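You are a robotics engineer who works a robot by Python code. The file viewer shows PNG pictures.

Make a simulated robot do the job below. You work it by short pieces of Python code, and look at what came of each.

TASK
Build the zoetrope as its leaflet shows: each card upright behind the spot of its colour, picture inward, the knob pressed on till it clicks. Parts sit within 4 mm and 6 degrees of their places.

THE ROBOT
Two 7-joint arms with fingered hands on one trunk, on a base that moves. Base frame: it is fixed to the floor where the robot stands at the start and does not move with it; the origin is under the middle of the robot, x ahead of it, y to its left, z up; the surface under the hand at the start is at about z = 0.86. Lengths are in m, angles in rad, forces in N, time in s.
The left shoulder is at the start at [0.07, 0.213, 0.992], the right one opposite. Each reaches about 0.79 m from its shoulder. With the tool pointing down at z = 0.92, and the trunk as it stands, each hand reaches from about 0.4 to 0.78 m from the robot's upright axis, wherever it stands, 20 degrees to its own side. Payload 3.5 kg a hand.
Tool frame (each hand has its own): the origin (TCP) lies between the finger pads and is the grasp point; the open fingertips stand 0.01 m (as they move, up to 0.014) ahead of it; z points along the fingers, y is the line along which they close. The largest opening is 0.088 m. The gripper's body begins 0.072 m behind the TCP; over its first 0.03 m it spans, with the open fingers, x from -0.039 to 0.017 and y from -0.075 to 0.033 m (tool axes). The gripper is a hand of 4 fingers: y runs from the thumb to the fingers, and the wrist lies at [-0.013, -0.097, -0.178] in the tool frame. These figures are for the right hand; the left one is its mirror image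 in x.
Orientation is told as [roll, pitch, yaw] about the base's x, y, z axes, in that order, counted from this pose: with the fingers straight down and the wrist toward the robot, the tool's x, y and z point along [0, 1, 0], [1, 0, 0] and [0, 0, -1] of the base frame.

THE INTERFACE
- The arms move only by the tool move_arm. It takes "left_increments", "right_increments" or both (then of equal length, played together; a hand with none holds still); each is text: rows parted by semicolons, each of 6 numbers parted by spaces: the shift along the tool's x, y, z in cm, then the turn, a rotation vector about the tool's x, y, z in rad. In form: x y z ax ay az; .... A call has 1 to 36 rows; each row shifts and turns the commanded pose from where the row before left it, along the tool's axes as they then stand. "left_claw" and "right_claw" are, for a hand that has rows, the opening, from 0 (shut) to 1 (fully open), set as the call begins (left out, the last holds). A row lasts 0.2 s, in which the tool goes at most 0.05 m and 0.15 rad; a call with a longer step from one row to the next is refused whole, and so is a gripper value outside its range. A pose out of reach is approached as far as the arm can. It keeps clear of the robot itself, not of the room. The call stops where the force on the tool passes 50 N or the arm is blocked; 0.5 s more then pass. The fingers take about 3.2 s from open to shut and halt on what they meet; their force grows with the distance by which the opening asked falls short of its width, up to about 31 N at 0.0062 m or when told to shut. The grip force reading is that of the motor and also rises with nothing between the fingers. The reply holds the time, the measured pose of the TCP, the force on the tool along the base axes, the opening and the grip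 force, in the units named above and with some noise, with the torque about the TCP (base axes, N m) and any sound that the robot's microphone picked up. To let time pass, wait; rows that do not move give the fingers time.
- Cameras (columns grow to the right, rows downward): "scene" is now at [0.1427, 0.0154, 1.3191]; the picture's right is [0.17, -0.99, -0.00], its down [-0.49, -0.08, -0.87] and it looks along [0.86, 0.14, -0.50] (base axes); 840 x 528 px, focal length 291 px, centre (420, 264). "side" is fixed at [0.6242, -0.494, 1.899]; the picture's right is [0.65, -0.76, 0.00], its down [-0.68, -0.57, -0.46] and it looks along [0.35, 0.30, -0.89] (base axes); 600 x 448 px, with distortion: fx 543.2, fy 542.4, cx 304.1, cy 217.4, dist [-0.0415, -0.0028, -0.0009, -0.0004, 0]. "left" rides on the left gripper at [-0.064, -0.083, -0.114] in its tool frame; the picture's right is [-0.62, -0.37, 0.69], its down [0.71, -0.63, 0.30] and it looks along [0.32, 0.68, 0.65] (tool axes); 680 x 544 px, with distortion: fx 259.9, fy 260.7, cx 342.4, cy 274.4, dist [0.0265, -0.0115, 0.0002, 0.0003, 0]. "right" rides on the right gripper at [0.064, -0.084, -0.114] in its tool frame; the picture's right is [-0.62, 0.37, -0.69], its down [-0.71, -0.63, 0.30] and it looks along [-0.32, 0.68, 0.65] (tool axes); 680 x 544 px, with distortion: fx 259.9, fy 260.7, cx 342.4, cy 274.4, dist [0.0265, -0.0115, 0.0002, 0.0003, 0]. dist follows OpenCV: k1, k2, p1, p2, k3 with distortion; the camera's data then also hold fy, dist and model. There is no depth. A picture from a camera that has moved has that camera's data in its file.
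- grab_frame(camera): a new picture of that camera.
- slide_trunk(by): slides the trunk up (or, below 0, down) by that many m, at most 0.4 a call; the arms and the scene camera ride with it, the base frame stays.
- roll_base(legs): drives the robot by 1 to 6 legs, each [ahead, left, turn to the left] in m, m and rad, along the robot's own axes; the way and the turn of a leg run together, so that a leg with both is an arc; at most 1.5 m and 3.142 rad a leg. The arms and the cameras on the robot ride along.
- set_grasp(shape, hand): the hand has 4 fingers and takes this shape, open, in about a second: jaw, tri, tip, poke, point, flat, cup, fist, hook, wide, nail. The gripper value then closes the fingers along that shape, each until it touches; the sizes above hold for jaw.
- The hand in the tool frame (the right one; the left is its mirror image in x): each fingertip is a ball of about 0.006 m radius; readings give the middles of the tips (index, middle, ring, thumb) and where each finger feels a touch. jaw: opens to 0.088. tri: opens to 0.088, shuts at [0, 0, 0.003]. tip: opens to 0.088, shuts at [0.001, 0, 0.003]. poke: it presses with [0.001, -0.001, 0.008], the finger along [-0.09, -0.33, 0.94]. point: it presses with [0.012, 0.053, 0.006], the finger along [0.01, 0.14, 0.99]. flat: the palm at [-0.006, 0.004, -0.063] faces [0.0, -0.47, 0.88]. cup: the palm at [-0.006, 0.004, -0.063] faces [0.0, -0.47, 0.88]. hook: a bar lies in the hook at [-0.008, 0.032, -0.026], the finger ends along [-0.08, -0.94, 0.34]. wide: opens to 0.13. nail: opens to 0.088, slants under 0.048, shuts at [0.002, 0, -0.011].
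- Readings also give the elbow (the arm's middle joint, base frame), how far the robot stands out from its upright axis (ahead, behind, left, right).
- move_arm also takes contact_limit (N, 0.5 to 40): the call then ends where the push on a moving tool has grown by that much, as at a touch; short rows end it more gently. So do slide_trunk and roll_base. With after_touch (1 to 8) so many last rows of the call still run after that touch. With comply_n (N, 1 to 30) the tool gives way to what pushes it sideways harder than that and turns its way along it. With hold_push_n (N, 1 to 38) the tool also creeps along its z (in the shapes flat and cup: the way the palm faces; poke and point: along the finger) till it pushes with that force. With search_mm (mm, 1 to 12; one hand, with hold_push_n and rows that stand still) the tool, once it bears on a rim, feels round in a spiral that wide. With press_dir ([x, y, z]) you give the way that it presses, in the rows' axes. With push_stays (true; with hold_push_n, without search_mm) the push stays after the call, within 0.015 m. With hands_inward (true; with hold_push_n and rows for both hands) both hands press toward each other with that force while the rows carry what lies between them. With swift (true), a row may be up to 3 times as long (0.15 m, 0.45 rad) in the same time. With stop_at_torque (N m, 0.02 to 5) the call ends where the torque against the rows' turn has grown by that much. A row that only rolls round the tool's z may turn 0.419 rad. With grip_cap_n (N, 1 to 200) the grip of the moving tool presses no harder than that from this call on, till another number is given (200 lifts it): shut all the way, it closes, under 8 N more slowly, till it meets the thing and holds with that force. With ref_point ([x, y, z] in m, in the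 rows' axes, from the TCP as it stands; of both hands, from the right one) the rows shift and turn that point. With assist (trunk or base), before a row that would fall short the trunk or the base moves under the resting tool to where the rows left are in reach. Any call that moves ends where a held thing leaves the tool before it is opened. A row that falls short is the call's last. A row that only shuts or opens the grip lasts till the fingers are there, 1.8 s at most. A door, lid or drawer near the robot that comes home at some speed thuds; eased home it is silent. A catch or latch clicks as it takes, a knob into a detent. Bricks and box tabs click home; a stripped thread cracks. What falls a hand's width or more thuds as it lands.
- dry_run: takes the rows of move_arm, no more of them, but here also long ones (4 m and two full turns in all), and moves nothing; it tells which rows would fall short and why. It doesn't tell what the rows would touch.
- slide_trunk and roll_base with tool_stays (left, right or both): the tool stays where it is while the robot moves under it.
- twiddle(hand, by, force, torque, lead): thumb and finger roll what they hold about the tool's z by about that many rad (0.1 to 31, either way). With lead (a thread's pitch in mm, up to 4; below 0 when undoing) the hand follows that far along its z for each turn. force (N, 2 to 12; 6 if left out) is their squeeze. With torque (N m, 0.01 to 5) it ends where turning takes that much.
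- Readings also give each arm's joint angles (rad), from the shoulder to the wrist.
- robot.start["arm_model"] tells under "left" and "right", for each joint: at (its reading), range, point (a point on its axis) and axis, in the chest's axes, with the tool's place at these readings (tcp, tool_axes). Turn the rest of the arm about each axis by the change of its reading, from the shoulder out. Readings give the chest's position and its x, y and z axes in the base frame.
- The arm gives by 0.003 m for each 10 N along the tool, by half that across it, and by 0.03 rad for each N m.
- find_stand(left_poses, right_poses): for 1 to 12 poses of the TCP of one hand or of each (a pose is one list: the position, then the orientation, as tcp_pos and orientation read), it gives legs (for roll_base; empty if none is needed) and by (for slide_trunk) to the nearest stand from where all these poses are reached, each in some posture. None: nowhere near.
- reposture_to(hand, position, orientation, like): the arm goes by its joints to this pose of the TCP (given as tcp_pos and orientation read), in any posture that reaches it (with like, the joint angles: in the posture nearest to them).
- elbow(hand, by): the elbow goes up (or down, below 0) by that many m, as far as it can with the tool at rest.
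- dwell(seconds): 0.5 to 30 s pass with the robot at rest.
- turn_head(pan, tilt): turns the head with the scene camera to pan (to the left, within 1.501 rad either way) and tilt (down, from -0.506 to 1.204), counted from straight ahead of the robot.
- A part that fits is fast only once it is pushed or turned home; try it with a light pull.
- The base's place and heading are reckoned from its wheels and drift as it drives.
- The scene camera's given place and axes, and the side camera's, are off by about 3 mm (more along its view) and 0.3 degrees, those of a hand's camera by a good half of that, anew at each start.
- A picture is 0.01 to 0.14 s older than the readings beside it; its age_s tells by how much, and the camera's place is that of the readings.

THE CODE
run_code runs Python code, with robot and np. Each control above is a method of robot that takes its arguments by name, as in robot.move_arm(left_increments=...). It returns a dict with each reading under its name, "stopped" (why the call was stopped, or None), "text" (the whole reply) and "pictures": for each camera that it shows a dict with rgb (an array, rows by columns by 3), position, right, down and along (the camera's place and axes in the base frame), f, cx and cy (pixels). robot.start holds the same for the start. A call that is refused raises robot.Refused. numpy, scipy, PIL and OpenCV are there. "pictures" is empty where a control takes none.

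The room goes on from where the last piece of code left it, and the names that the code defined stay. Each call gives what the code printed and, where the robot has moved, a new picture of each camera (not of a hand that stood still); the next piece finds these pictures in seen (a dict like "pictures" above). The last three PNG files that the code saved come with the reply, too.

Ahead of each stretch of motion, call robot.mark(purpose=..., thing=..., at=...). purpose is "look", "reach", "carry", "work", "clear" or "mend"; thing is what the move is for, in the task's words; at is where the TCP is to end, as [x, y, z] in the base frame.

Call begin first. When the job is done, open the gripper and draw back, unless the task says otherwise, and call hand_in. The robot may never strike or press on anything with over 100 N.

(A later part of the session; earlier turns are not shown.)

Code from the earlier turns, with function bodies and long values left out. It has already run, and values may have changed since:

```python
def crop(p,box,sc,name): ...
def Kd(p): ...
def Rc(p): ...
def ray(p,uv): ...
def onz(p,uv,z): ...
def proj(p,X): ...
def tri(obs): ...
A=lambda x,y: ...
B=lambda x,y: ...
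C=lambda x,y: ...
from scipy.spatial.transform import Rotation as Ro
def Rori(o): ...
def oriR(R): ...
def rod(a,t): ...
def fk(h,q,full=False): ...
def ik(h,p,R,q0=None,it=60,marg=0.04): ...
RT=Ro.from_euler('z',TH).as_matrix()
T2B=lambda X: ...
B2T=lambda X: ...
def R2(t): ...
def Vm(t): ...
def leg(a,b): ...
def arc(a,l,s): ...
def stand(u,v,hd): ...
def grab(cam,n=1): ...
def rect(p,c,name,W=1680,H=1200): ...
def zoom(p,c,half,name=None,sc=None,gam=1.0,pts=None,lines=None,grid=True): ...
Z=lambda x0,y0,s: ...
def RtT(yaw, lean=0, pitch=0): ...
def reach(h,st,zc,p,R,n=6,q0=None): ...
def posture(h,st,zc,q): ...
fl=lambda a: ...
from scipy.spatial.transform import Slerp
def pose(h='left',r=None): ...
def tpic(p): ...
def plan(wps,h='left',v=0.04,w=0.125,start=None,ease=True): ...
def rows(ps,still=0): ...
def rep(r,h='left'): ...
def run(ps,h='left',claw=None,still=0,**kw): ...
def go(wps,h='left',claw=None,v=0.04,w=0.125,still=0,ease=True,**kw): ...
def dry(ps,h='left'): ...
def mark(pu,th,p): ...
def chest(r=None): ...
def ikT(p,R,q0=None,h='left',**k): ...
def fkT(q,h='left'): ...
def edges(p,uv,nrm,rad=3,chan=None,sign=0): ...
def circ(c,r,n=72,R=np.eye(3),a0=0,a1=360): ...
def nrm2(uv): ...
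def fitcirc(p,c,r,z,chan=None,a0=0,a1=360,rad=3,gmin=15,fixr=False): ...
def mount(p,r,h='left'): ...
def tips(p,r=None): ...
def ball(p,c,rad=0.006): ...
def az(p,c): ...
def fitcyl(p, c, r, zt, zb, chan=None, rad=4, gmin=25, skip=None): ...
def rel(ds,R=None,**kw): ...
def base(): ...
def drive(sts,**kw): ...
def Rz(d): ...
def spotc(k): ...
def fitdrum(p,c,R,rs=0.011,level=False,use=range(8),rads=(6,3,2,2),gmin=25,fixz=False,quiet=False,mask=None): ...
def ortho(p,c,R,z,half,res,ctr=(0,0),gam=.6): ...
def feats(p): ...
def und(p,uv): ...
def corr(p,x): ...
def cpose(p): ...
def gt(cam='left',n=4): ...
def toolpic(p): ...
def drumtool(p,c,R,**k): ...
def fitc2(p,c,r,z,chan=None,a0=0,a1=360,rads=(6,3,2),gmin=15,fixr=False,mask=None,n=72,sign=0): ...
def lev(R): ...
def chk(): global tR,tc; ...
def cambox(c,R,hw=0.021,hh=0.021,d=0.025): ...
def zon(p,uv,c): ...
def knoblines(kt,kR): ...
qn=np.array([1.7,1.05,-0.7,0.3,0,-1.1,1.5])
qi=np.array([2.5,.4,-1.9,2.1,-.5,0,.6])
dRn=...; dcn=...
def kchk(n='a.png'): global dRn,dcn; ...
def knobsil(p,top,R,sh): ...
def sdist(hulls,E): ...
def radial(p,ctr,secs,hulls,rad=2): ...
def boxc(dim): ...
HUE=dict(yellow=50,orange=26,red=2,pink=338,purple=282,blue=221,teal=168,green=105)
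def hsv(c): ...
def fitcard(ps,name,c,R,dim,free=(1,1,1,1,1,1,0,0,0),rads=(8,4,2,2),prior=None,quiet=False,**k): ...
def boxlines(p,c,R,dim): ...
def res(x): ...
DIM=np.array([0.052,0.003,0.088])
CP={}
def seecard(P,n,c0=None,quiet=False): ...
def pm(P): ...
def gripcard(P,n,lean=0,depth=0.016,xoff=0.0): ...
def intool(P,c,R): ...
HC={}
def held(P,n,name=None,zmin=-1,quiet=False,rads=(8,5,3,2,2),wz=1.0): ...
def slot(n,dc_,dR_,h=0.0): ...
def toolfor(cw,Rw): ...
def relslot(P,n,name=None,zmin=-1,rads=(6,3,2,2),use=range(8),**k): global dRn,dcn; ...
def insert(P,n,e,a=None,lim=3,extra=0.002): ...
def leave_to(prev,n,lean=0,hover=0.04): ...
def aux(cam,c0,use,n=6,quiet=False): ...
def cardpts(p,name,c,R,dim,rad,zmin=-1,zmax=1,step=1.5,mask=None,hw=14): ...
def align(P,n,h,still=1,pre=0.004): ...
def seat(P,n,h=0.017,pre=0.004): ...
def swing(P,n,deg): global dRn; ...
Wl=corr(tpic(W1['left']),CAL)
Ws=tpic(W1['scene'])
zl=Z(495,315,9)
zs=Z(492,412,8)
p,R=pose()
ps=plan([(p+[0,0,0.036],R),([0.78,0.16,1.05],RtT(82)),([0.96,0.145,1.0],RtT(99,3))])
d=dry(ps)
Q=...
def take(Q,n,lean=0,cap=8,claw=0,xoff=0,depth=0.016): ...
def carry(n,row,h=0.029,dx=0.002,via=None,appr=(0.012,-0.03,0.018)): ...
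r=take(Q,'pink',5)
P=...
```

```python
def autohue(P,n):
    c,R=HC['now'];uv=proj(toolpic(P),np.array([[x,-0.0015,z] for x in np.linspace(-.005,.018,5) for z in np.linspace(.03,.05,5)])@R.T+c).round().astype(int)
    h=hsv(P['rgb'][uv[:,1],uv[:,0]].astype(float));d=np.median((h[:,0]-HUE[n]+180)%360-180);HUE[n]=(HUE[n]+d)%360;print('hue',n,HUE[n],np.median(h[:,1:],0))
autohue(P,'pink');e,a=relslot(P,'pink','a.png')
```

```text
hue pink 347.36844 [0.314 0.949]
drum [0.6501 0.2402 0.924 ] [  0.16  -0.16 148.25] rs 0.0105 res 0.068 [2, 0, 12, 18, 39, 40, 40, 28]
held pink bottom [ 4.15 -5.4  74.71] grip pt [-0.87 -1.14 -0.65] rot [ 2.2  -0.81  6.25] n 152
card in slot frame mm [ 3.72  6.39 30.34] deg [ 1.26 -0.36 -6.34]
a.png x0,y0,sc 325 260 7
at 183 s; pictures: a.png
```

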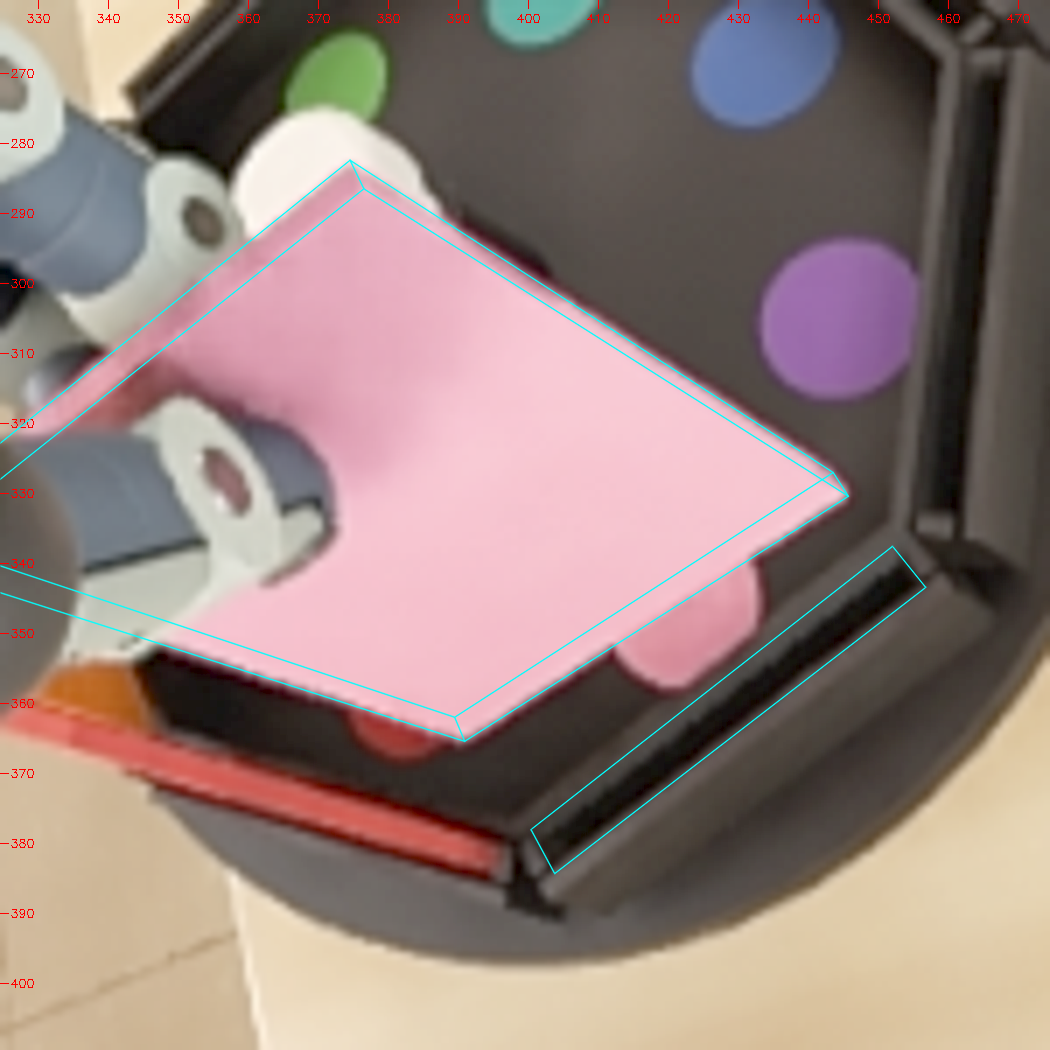

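```python
BI=np.array([0.0003,-0.0004,0.0])
P=seat(P,'pink',0.0175)
```

```text
t 184.4 stop None p [0.6664 0.1662 1.0159] ori [ -4.53  -2.86 110.01] F [ 0.3  0.1 -0.3] gap 0.0 gf 8.3 q [2.539, 0.431, -2.185, 2.201, -0.386, -0.258, 0.923] zc 1.0816
   > left_touch: [[-0.0081, -0.0005, 0.0029], [0.0085, 0.0002, 0.002], -, [0.0, -0.0043, 0.0025]]
   > left joints allow a turn about the tool's z of: [0.873, -1.571]
   err mm [ 0.8 -2.1 -0.4] deg [-0.35 -0.26  0.11]
drum [0.6505 0.2407 0.9237] [  0.24   0.06 148.31] rs 0.01055 res 0.062 [14, 0, 1, 0, 36, 40, 40, 28]
held pink bottom [ 4.4  -5.18 75.21] grip pt [-0.8  -0.69 -0.12] rot [ 2.37 -0.68  6.12] n 167
card in slot frame mm [ 0.84 -1.81 17.11] deg [-0.65 -0.3   0.19]
a.png x0,y0,sc 325 260 7
t 186.7 stop None p [0.6651 0.1684 0.997 ] ori [ -4.53  -2.86 110.01] F [0.5 0.5 0.6] gap 0.0 gf 7.9 q [2.543, 0.464, -2.155, 2.224, -0.374, -0.199, 0.934] zc 1.0817
   > left_touch: [[-0.0083, -0.0013, 0.003], [0.0085, -0.0004, 0.0027], -, [-0.001, -0.0035, 0.0036]]
   > left joints allow a turn about the tool's z of: [0.873, -1.571]
   err mm [-0.5  0.9 -0.6] deg [0. 0. 0.]
drum [0.65   0.2399 0.9228] [  0.39  -0.15 148.08] rs 0.01051 res 0.064 [14, 7, 0, 0, 35, 40, 40, 27]
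held pink bottom [ 4.53 -5.35 75.62] grip pt [-0.66 -0.34  0.32] rot [ 2.76 -0.7   5.97] n 107
card in slot frame mm [-0.58 -0.24 -0.76] deg [-1.17 -0.13  0.47]
b.png x0,y0,sc 325 260 7
at 187 s; pictures: scene, left, side, a.png, b.png
```

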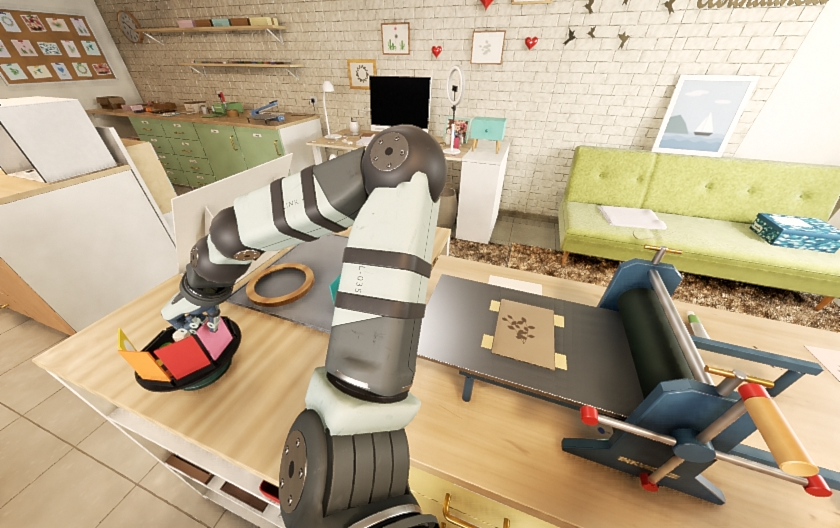

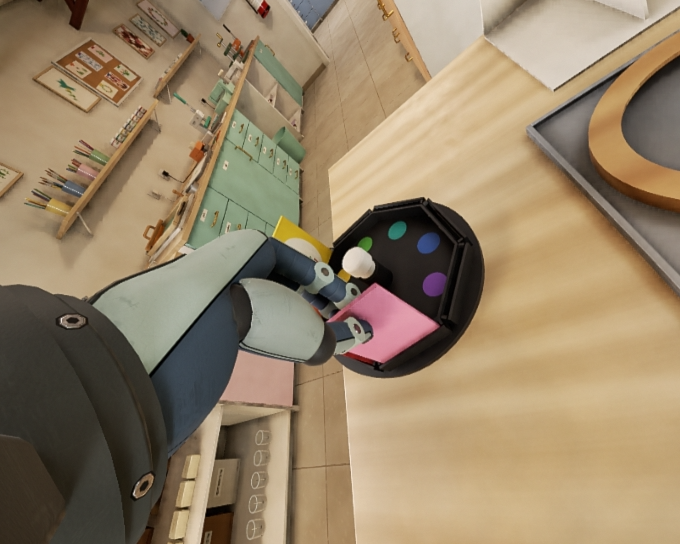

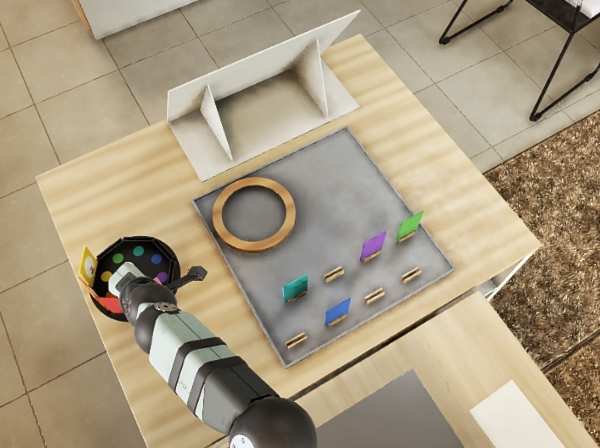

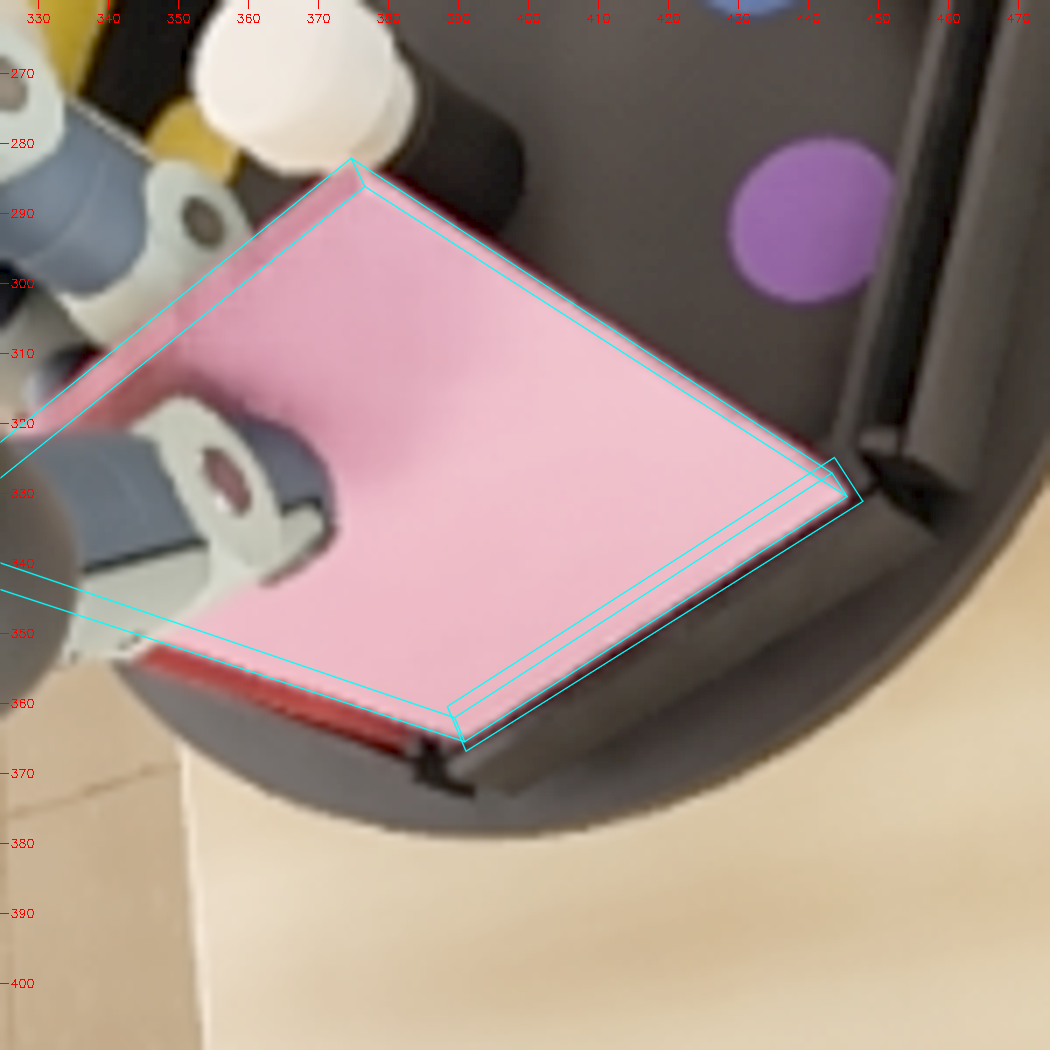

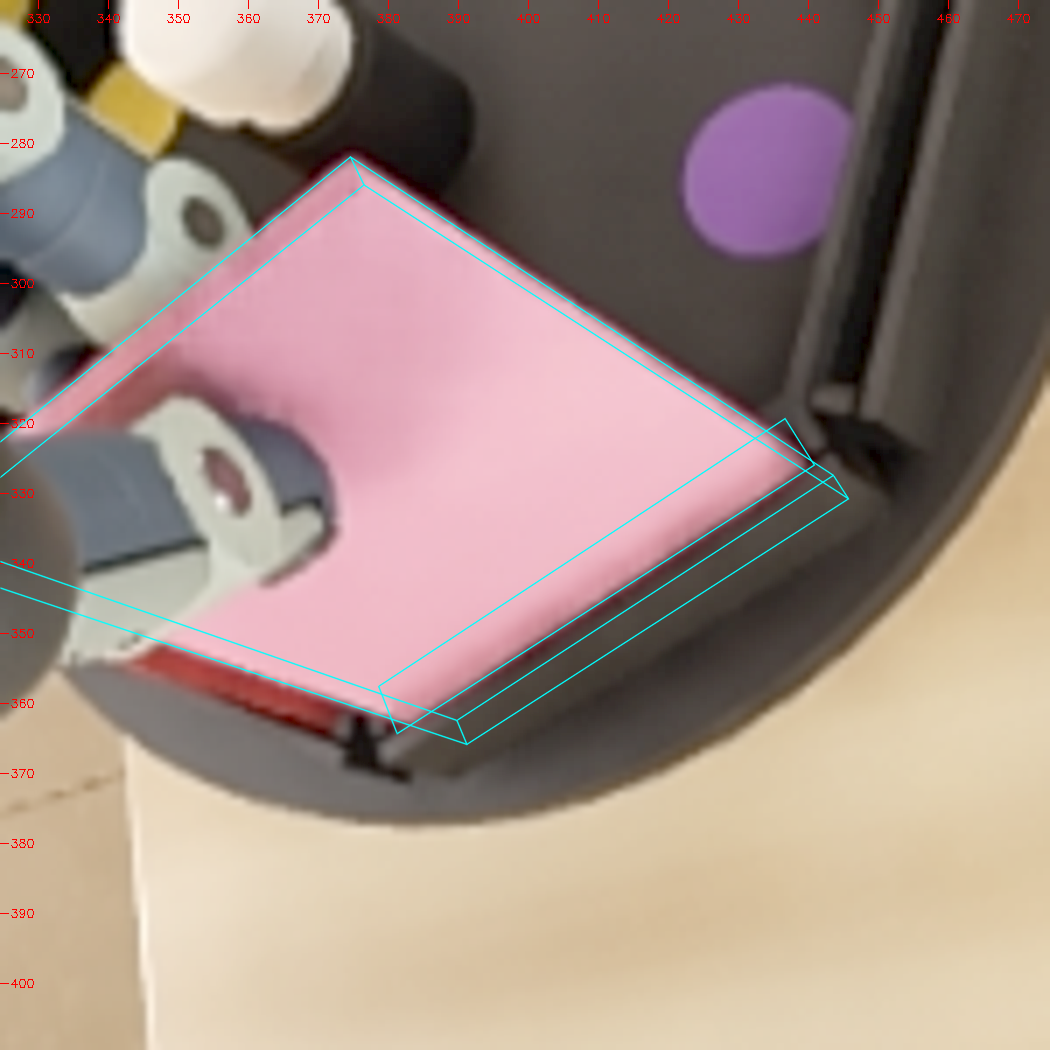

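```python
lean=[l for l in (0,3,6,9,12) if (lambda o:o[1]<1e-3 and o[0][3]>0.6)(ikT(*gripcard(None,'purple',l),q0=qn))][0];print(lean)
Pa,Q=leave_to('pink','purple',lean)
if Q:
    r=take(Q,'purple',lean)
    if r['left_grasp_force']>5:
        P=carry('purple',1)
        if P:autohue(P,'purple');e,a=relslot(P,'purple','a.png')
```

```text
0
t 188.3 stop None p [0.6653 0.1683 0.9966] ori [ -4.53  -2.86 110.01] F [-0.7  0.4  0.8] gap 0.0224 gf 0.1 q [2.541, 0.464, -2.154, 2.224, -0.374, -0.199, 0.935] zc 1.0817
   > left_mean force: [0.21, -0.13, 0.44]
   > right_mean force: [0.06, -0.22, 0.04]
   > left joints allow a turn about the tool's z of: [0.873, -1.571]
t 191.7 stop None p [1.0806 0.0679 0.9786] ori [ 0.17  0.06 89.21] F [ 0.3 -0.3 -0.3] gap 0.0225 gf 0.0 q [2.215, 0.773, -1.297, 0.785, -0.274, -1.079, 1.438] zc 1.0801
   > left joints allow a turn about the tool's z of: [1.745, -0.175]
   err mm [0.4 1.9 0.3] deg [-0.05  0.17  0.14]
elbow [ 0.807  -0.1682  1.1882]
purple [1.0815 0.0634 0.8611] [-0.12 -0.   -1.17] [52.  3. 88.] n [96] res 0.077
to grip [ 0.0018 -0.0037 -0.0423]
t 193.2 stop None p [1.0806 0.0636 0.9359] ori [-0.17 -0.11 88.75] F [ 0.1 -0.7 -0.3] gap 0.0225 gf 0.0 q [2.128, 0.766, -1.229, 0.86, -0.253, -0.972, 1.464] zc 1.08
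   > left joints allow a turn about the tool's z of: [1.745, -0.175]
   err mm [-0.9 -0.4 -0.2] deg [ 0.11 -0.17 -0.08]
purple [1.0824 0.0629 0.8591] [-2.59 -0.01 -0.96] [52.  3. 88.] n [97] res 0.133
left [ 0.0007  0.003  -0.001 ]
t 195.3 stop None p [1.0817 0.0664 0.9353] ori [-0.17 -0.11 88.75] F [0.6 0.2 0.6] gap 0.0 gf 7.9 q [2.128, 0.777, -1.23, 0.85, -0.251, -0.976, 1.461] zc 1.08
   > left_mean force: [0.06, 0.12, 0.31]
   > left_touch: [[-0.0082, -0.0019, 0.0034], [0.0079, -0.0018, 0.0036], -, [-0.0004, -0.0052, 0.0019]]
   > right_mean force: [0.13, 0.07, 0.04]
   > left joints allow a turn about the tool's z of: [1.745, -0.349]
   err mm [ 1.1 -0.2 -0.6] deg [0. 0. 0.]
[[-0.0078, 0.0024, 0.0045], [0.008, 0.0011, 0.0024], [0.021, -0.0059, -0.0512], [0.0, -0.0094, 0.0024]]
held purple bottom [ 2.45 -0.2  72.89] grip pt [0.16 1.   0.03] rot [-1.72  2.24 -1.62] n 107
t 199.1 stop None p [0.7139 0.1992 1.0294] ori [ -0.29  -5.67 147.71] F [-0.9  0.5 -0.6] gap 0.0 gf 8.1 q [2.519, 0.644, -1.972, 1.648, -0.157, -1.011, 1.562] zc 1.0812
   > left_touch: [[-0.0068, -0.0023, 0.0029], [0.007, -0.0019, 0.003], -, [0.0005, -0.0039, 0.002]]
   > left joints allow a turn about the tool's z of: [1.92, -1.222]
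   err mm [-1.9 -1.3  1.7] deg [ 0.13 -0.05  0.14]
elbow [ 0.7604 -0.1552  1.2677]
hue purple 280.43478 [0.5165 0.698 ]
drum [0.6484 0.2385 0.9219] [  0.08  -0.01 148.28] rs 0.01056 res 0.069 [27, 0, 0, 0, 11, 40, 40, 40]
held purple bottom [-2.06 -9.06 70.73] grip pt [-0.96 -1.07 -1.73] rot [ 3.63 -0.63  1.84] n 179
card in slot frame mm [ 3.56 -4.25 33.98] deg [-0.7  -0.55 -1.97]
a.png x0,y0,sc 325 260 7
at 199 s; pictures: scene, left, side, a.png
```

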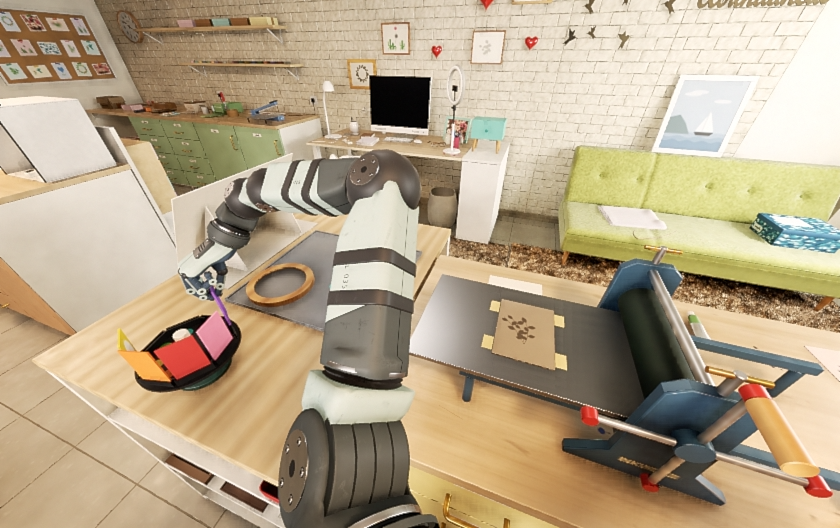

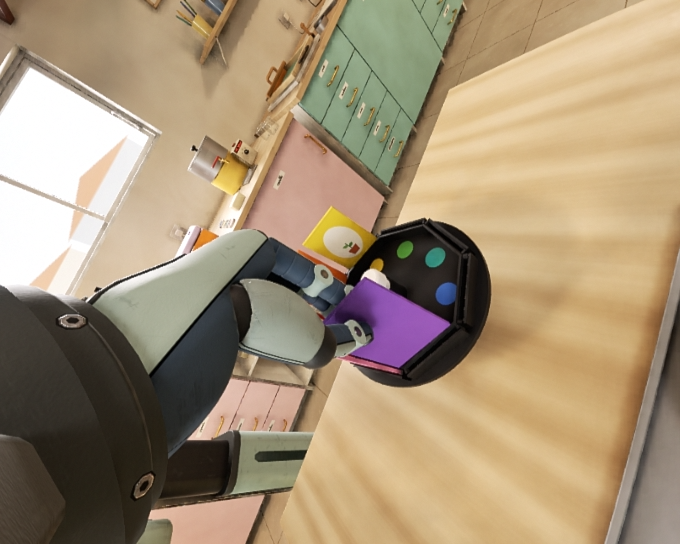

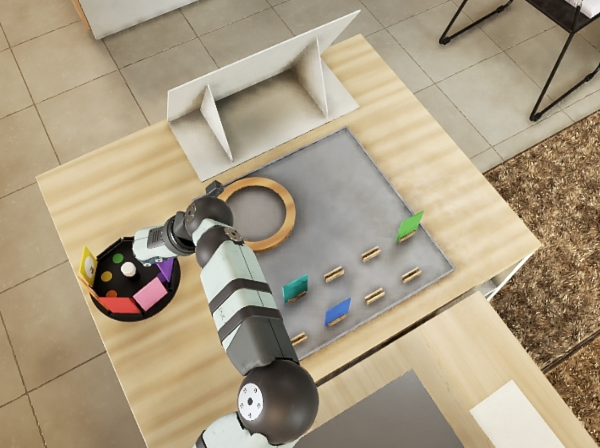

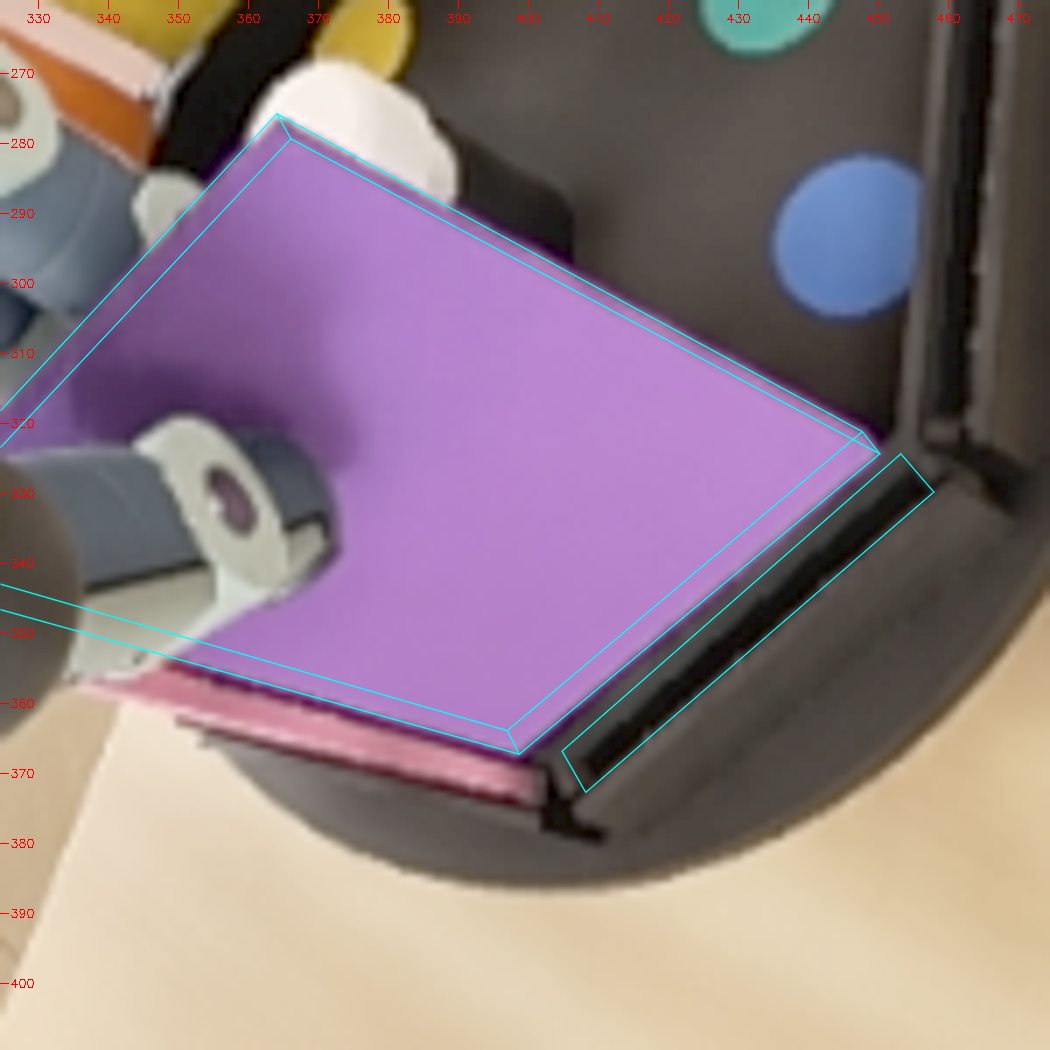

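```python
import inspect
P=seat(P,'purple',0.0175)
```

```text
t 200.4 stop None p [0.712  0.1983 1.0101] ori [  0.63  -6.42 149.6 ] F [-0.8 -0.2  0.6] gap 0.0 gf 7.9 q [2.505, 0.675, -1.936, 1.656, -0.136, -1.007, 1.59] zc 1.0812
   > left_touch: [[-0.0077, -0.0013, 0.0026], [0.0063, -0.0021, 0.0032], -, [-0.0006, -0.0048, 0.002]]
   > left joints allow a turn about the tool's z of: [1.92, -1.222]
   err mm [ 2.1 -0.4 -0.6] deg [-0.27  0.27  0.05]
drum [0.6489 0.2397 0.9219] [  0.3    0.13 148.35] rs 0.01056 res 0.056 [26, 2, 0, 2, 5, 39, 40, 40]
held purple bottom [-3.48 -8.73 70.87] grip pt [-0.89 -0.03 -1.48] rot [ 4.18 -1.78  1.55] n 186
card in slot frame mm [ 1.15 -0.45 17.36] deg [-0.67 -0.77  0.08]
a.png x0,y0,sc 325 260 7
t 202.8 stop None p [0.7112 0.198  0.9934] ori [  0.63  -6.47 149.48] F [-0.6 -1.2  0.2] gap 0.0 gf 7.2 q [2.48, 0.698, -1.911, 1.674, -0.161, -0.97, 1.63] zc 1.0806
   > left_touch: [[-0.0077, -0.0013, 0.0026], [0.0066, -0.0011, 0.0031], -, [-0.0001, -0.0033, 0.0022]]
   > left joints allow a turn about the tool's z of: [1.92, -1.047]
   err mm [-0.4  0.4  1.9] deg [ 0.03  0.05 -0.11]
drum [0.6491 0.2409 0.9233] [  0.22   0.04 148.47] rs 0.01057 res 0.057 [25, 3, 0, 0, 0, 33, 40, 40]
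held purple bottom [-3.31 -9.33 71.76] grip pt [-0.88  0.49 -0.45] rot [ 5.06 -1.73  2.21] n 117
card in slot frame mm [ 0.55 -1.18 -1.96] deg [-1.39 -0.73 -0.68]
b.png x0,y0,sc 325 260 7
at 203 s; pictures: scene, left, side, a.png, b.png
```

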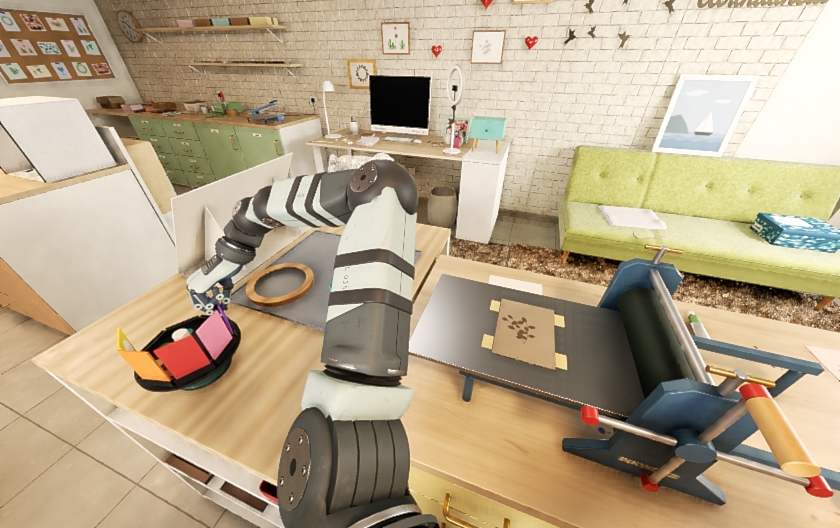

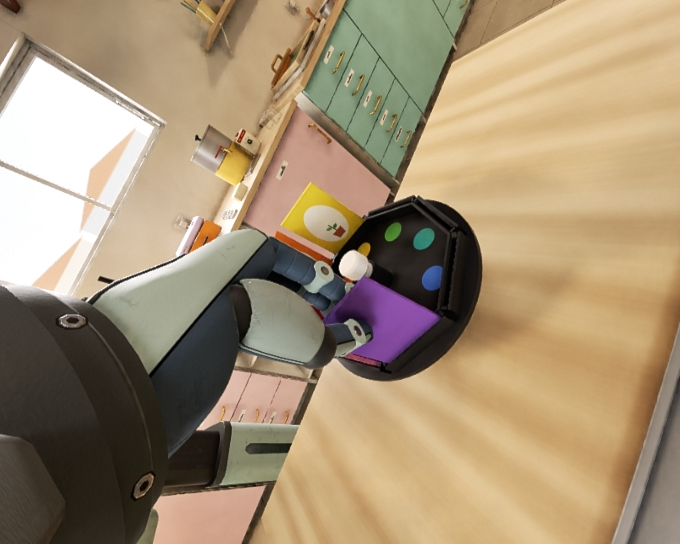

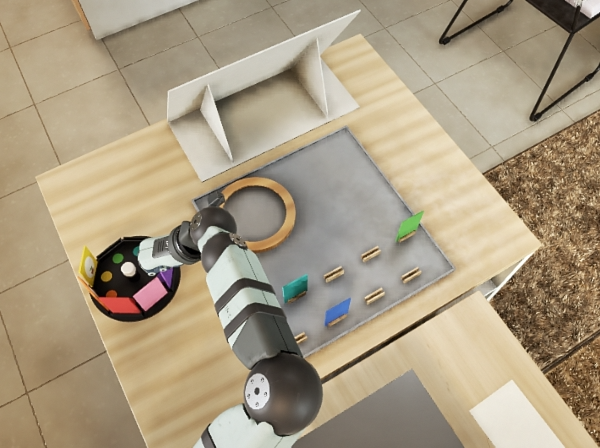

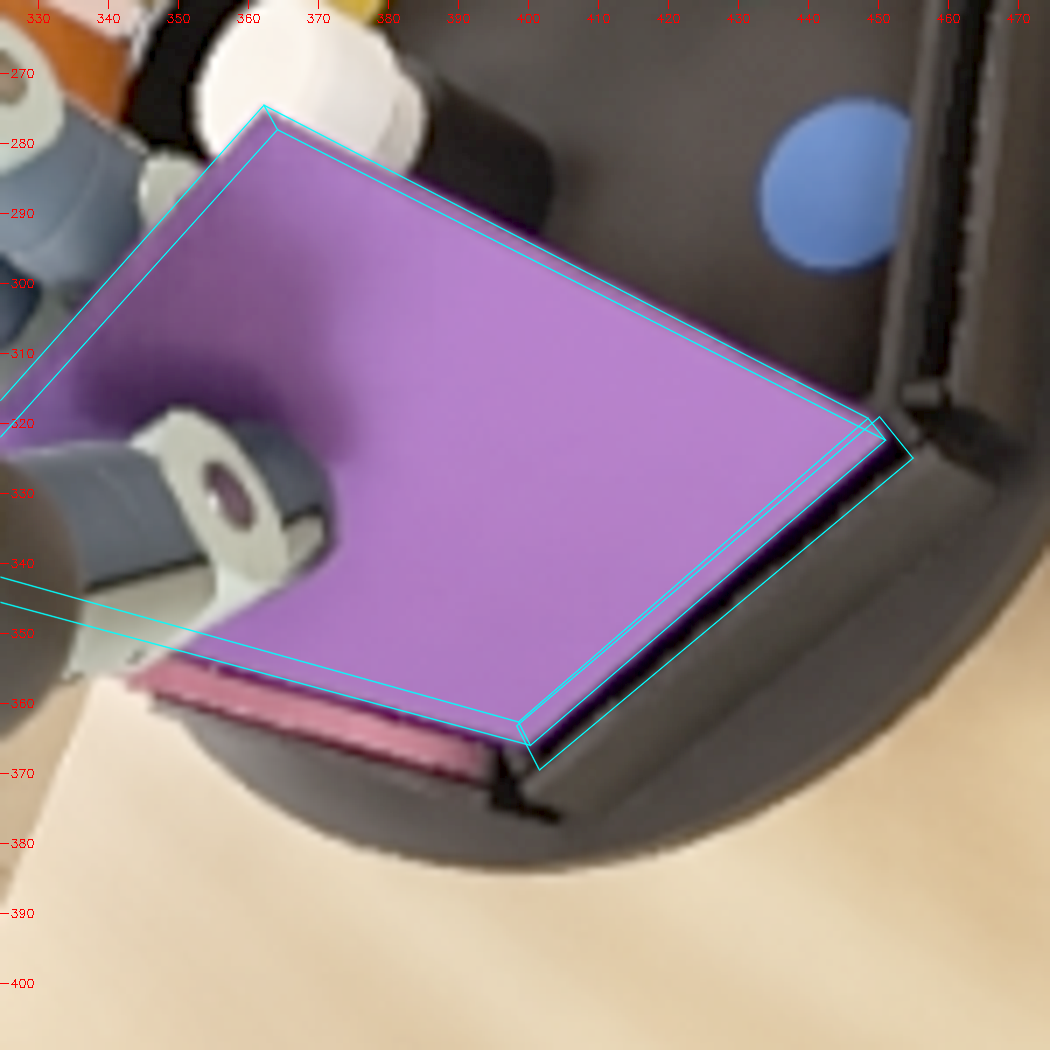

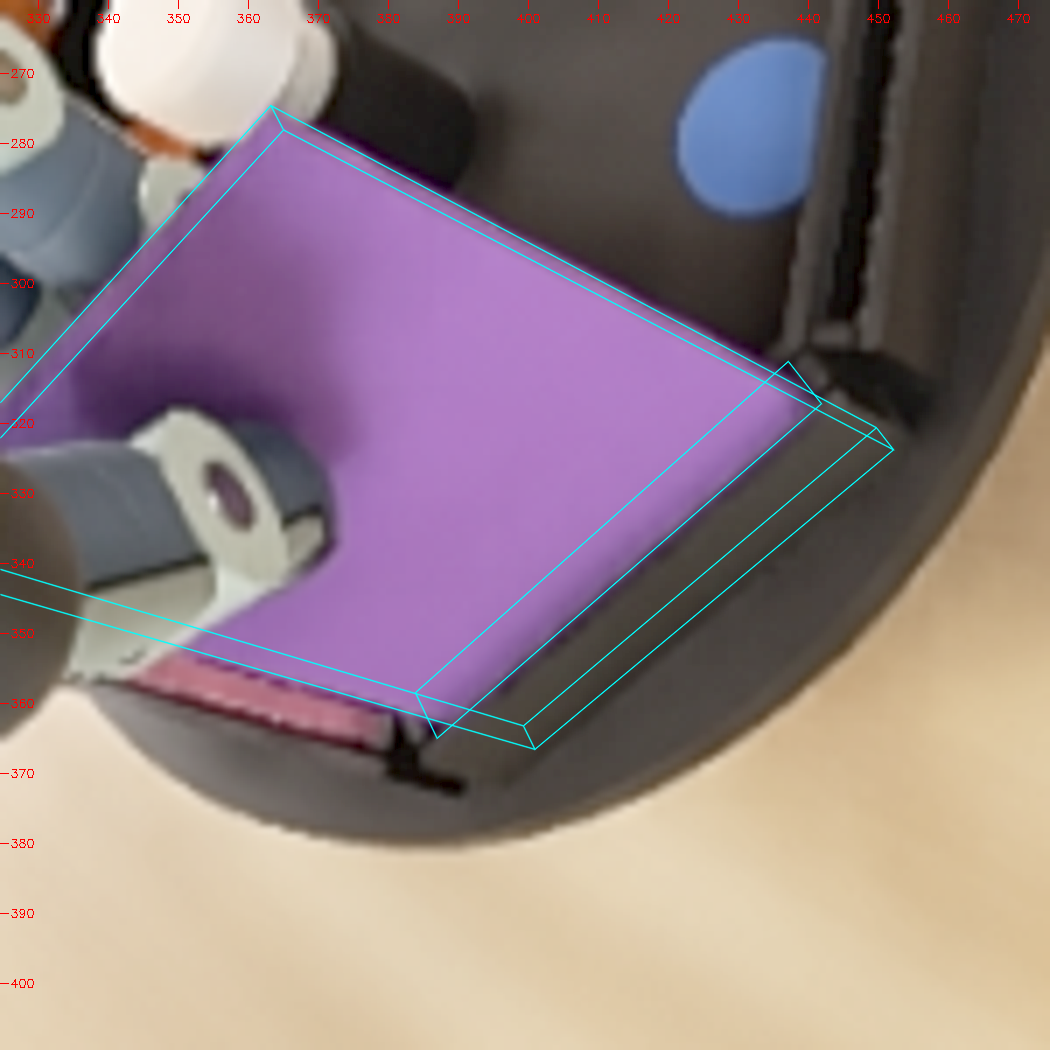

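```python
P=swing(P,'purple',-60)
```

```text
t 207.2 stop None p [0.6457 0.1647 0.9939] ori [ 0.4  -6.42 89.44] F [ 1.1  0.1 -0.5] gap 0.0 gf 7.7 q [2.623, 0.461, -2.29, 2.334, -0.497, 0.037, 0.456] zc 1.0794
   > left_touch: [[-0.0068, -0.0011, 0.0048], [0.0075, -0.0014, 0.0042], -, [0.0, -0.0038, 0.0028]]
   > left joints allow a turn about the tool's z of: [0.524, -2.094]
   err mm [ 0.7 -2.2  0.4] deg [-0.04 -0.11 -0.1 ]
drum [0.6517 0.2413 0.9218] [ 0.11 -0.08 90.07] rs 0.01052 res 0.074 [24, 5, 0, 0, 0, 36, 40, 40]
held purple bottom [ -6.98 -11.93  72.95] grip pt [-0.68  1.65  1.6 ] rot [ 8.   -4.87  2.18] n 110
card in slot frame mm [ 2.37 -5.24 -2.7 ] deg [-4.46 -4.01 -2.55]
a.png x0,y0,sc 325 260 7
at 207 s; pictures: scene, left, side, a.png
```

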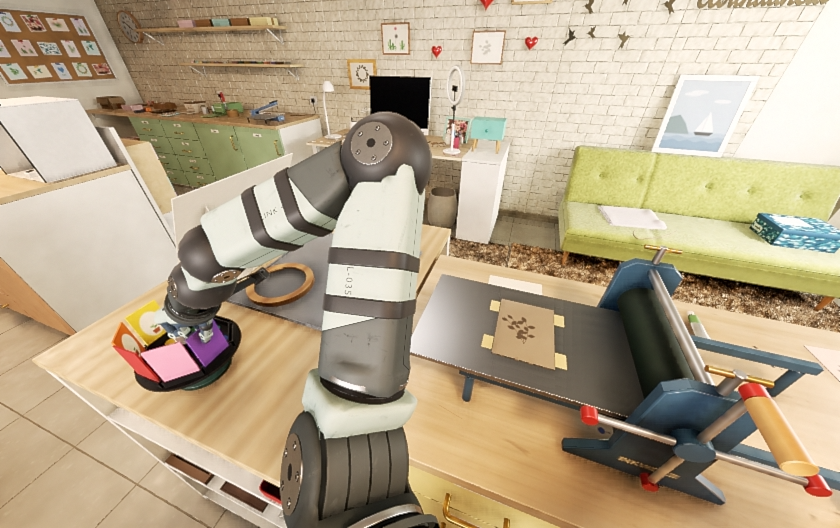

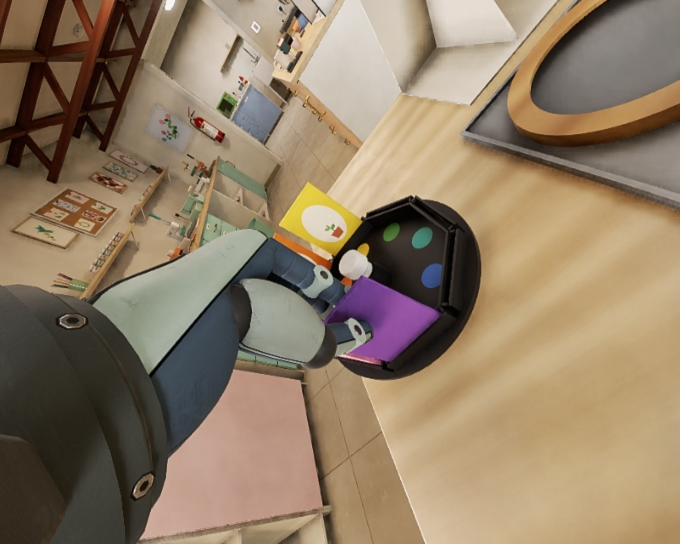

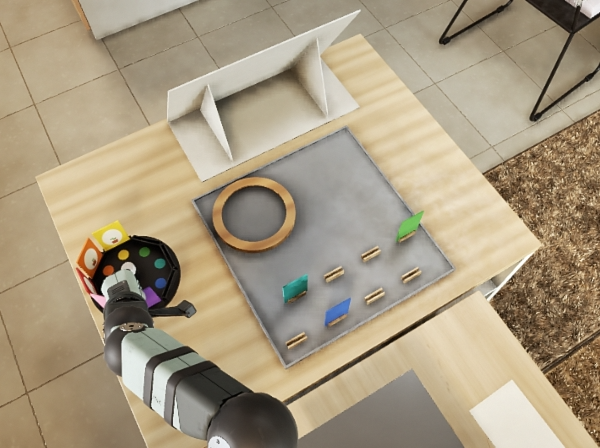

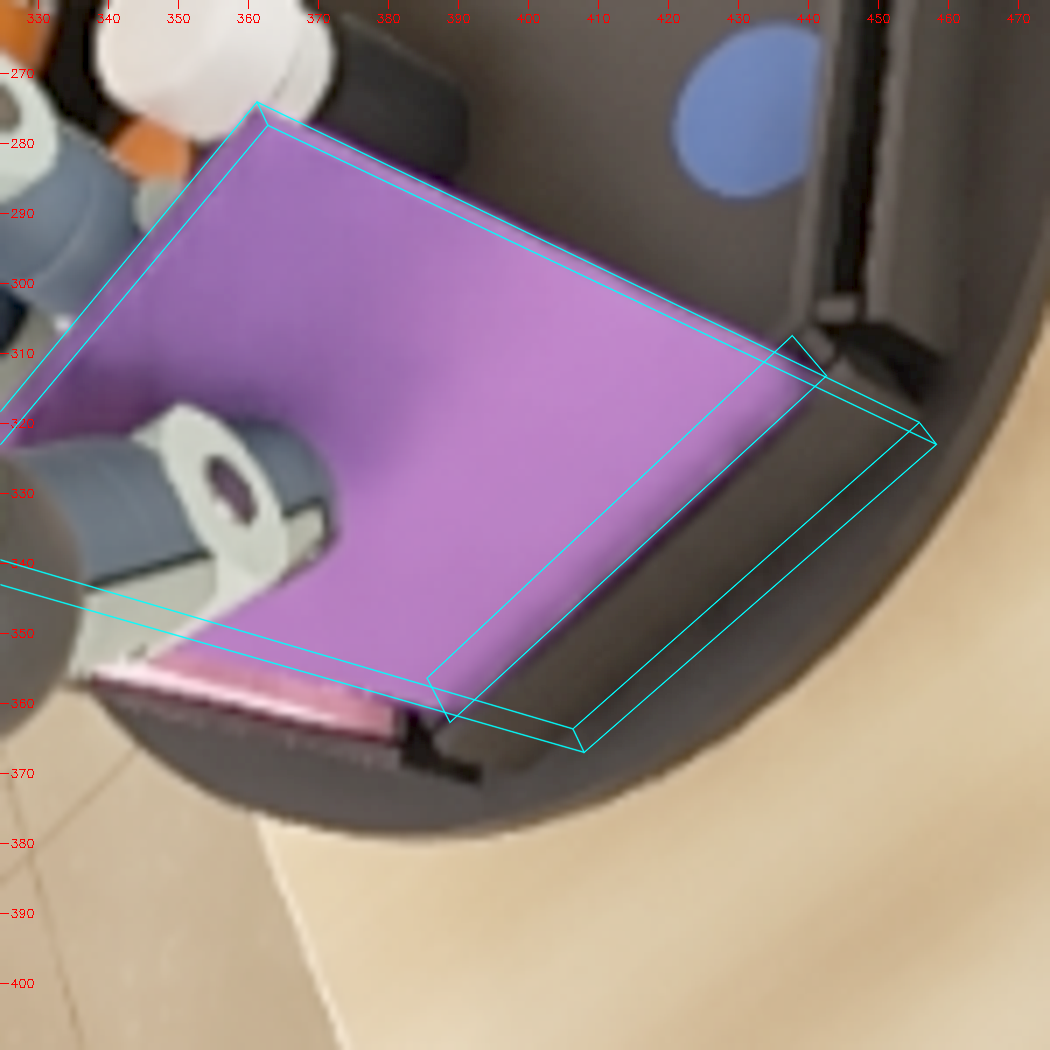

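```python
Pa,Q=leave_to('purple','blue',0)
dcn,dRn=fitdrum(Pa,dcn,dRn,rs=0.01053)
zoom(Pa,(390,290),110,'a.png',5,gam=.6,lines=boxlines(Pa,*slot('purple',dcn,dRn),DIM)+boxlines(Pa,*slot('yellow',dcn,dRn),DIM))
if Q is not None: zoom(Q,(400,335),90,'b.png',6,gam=.7,lines=boxlines(Q,*CP['blue'],DIM))
```

```text
t 208.8 stop None p [0.6455 0.1646 0.9938] ori [ 0.4  -6.3  89.61] F [-0.   0.3  0. ] gap 0.0228 gf 0.1 q [2.623, 0.461, -2.288, 2.334, -0.496, 0.037, 0.456] zc 1.0794
   > left_mean force: [0.18, 0.0, 0.08]
   > right_mean force: [0.08, 0.07, -0.16]
   > left joints allow a turn about the tool's z of: [0.524, -2.094]
t 212.1 stop None p [ 0.9445 -0.014   0.9786] ori [-0.06 -0.17 89.27] F [ 0.2 -0.2  0.1] gap 0.0229 gf 0.1 q [2.161, 0.175, -1.539, 1.77, -0.525, -0.635, 1.494] zc 1.0795
   > left joints allow a turn about the tool's z of: [2.618, -3.142]
   err mm [-1.5 -0.5 -1.1] deg [ 0.17 -0.06  0.  ]
elbow [ 0.7533 -0.3244  1.2377]
blue [ 0.9487 -0.0161  0.8645] [ 0.22  0.   -0.96] [52.  3. 88.] n [95] res 0.055
drum [0.6514 0.2415 0.9219] [ 0.11 -0.08 90.02] rs 0.01053 res 0.065 [24, 0, 0, 0, 0, 34, 40, 40]
a.png x0,y0,sc 280 180 5
b.png x0,y0,sc 310 245 6
at 212 s; pictures: scene, left, side, a.png, b.png
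```

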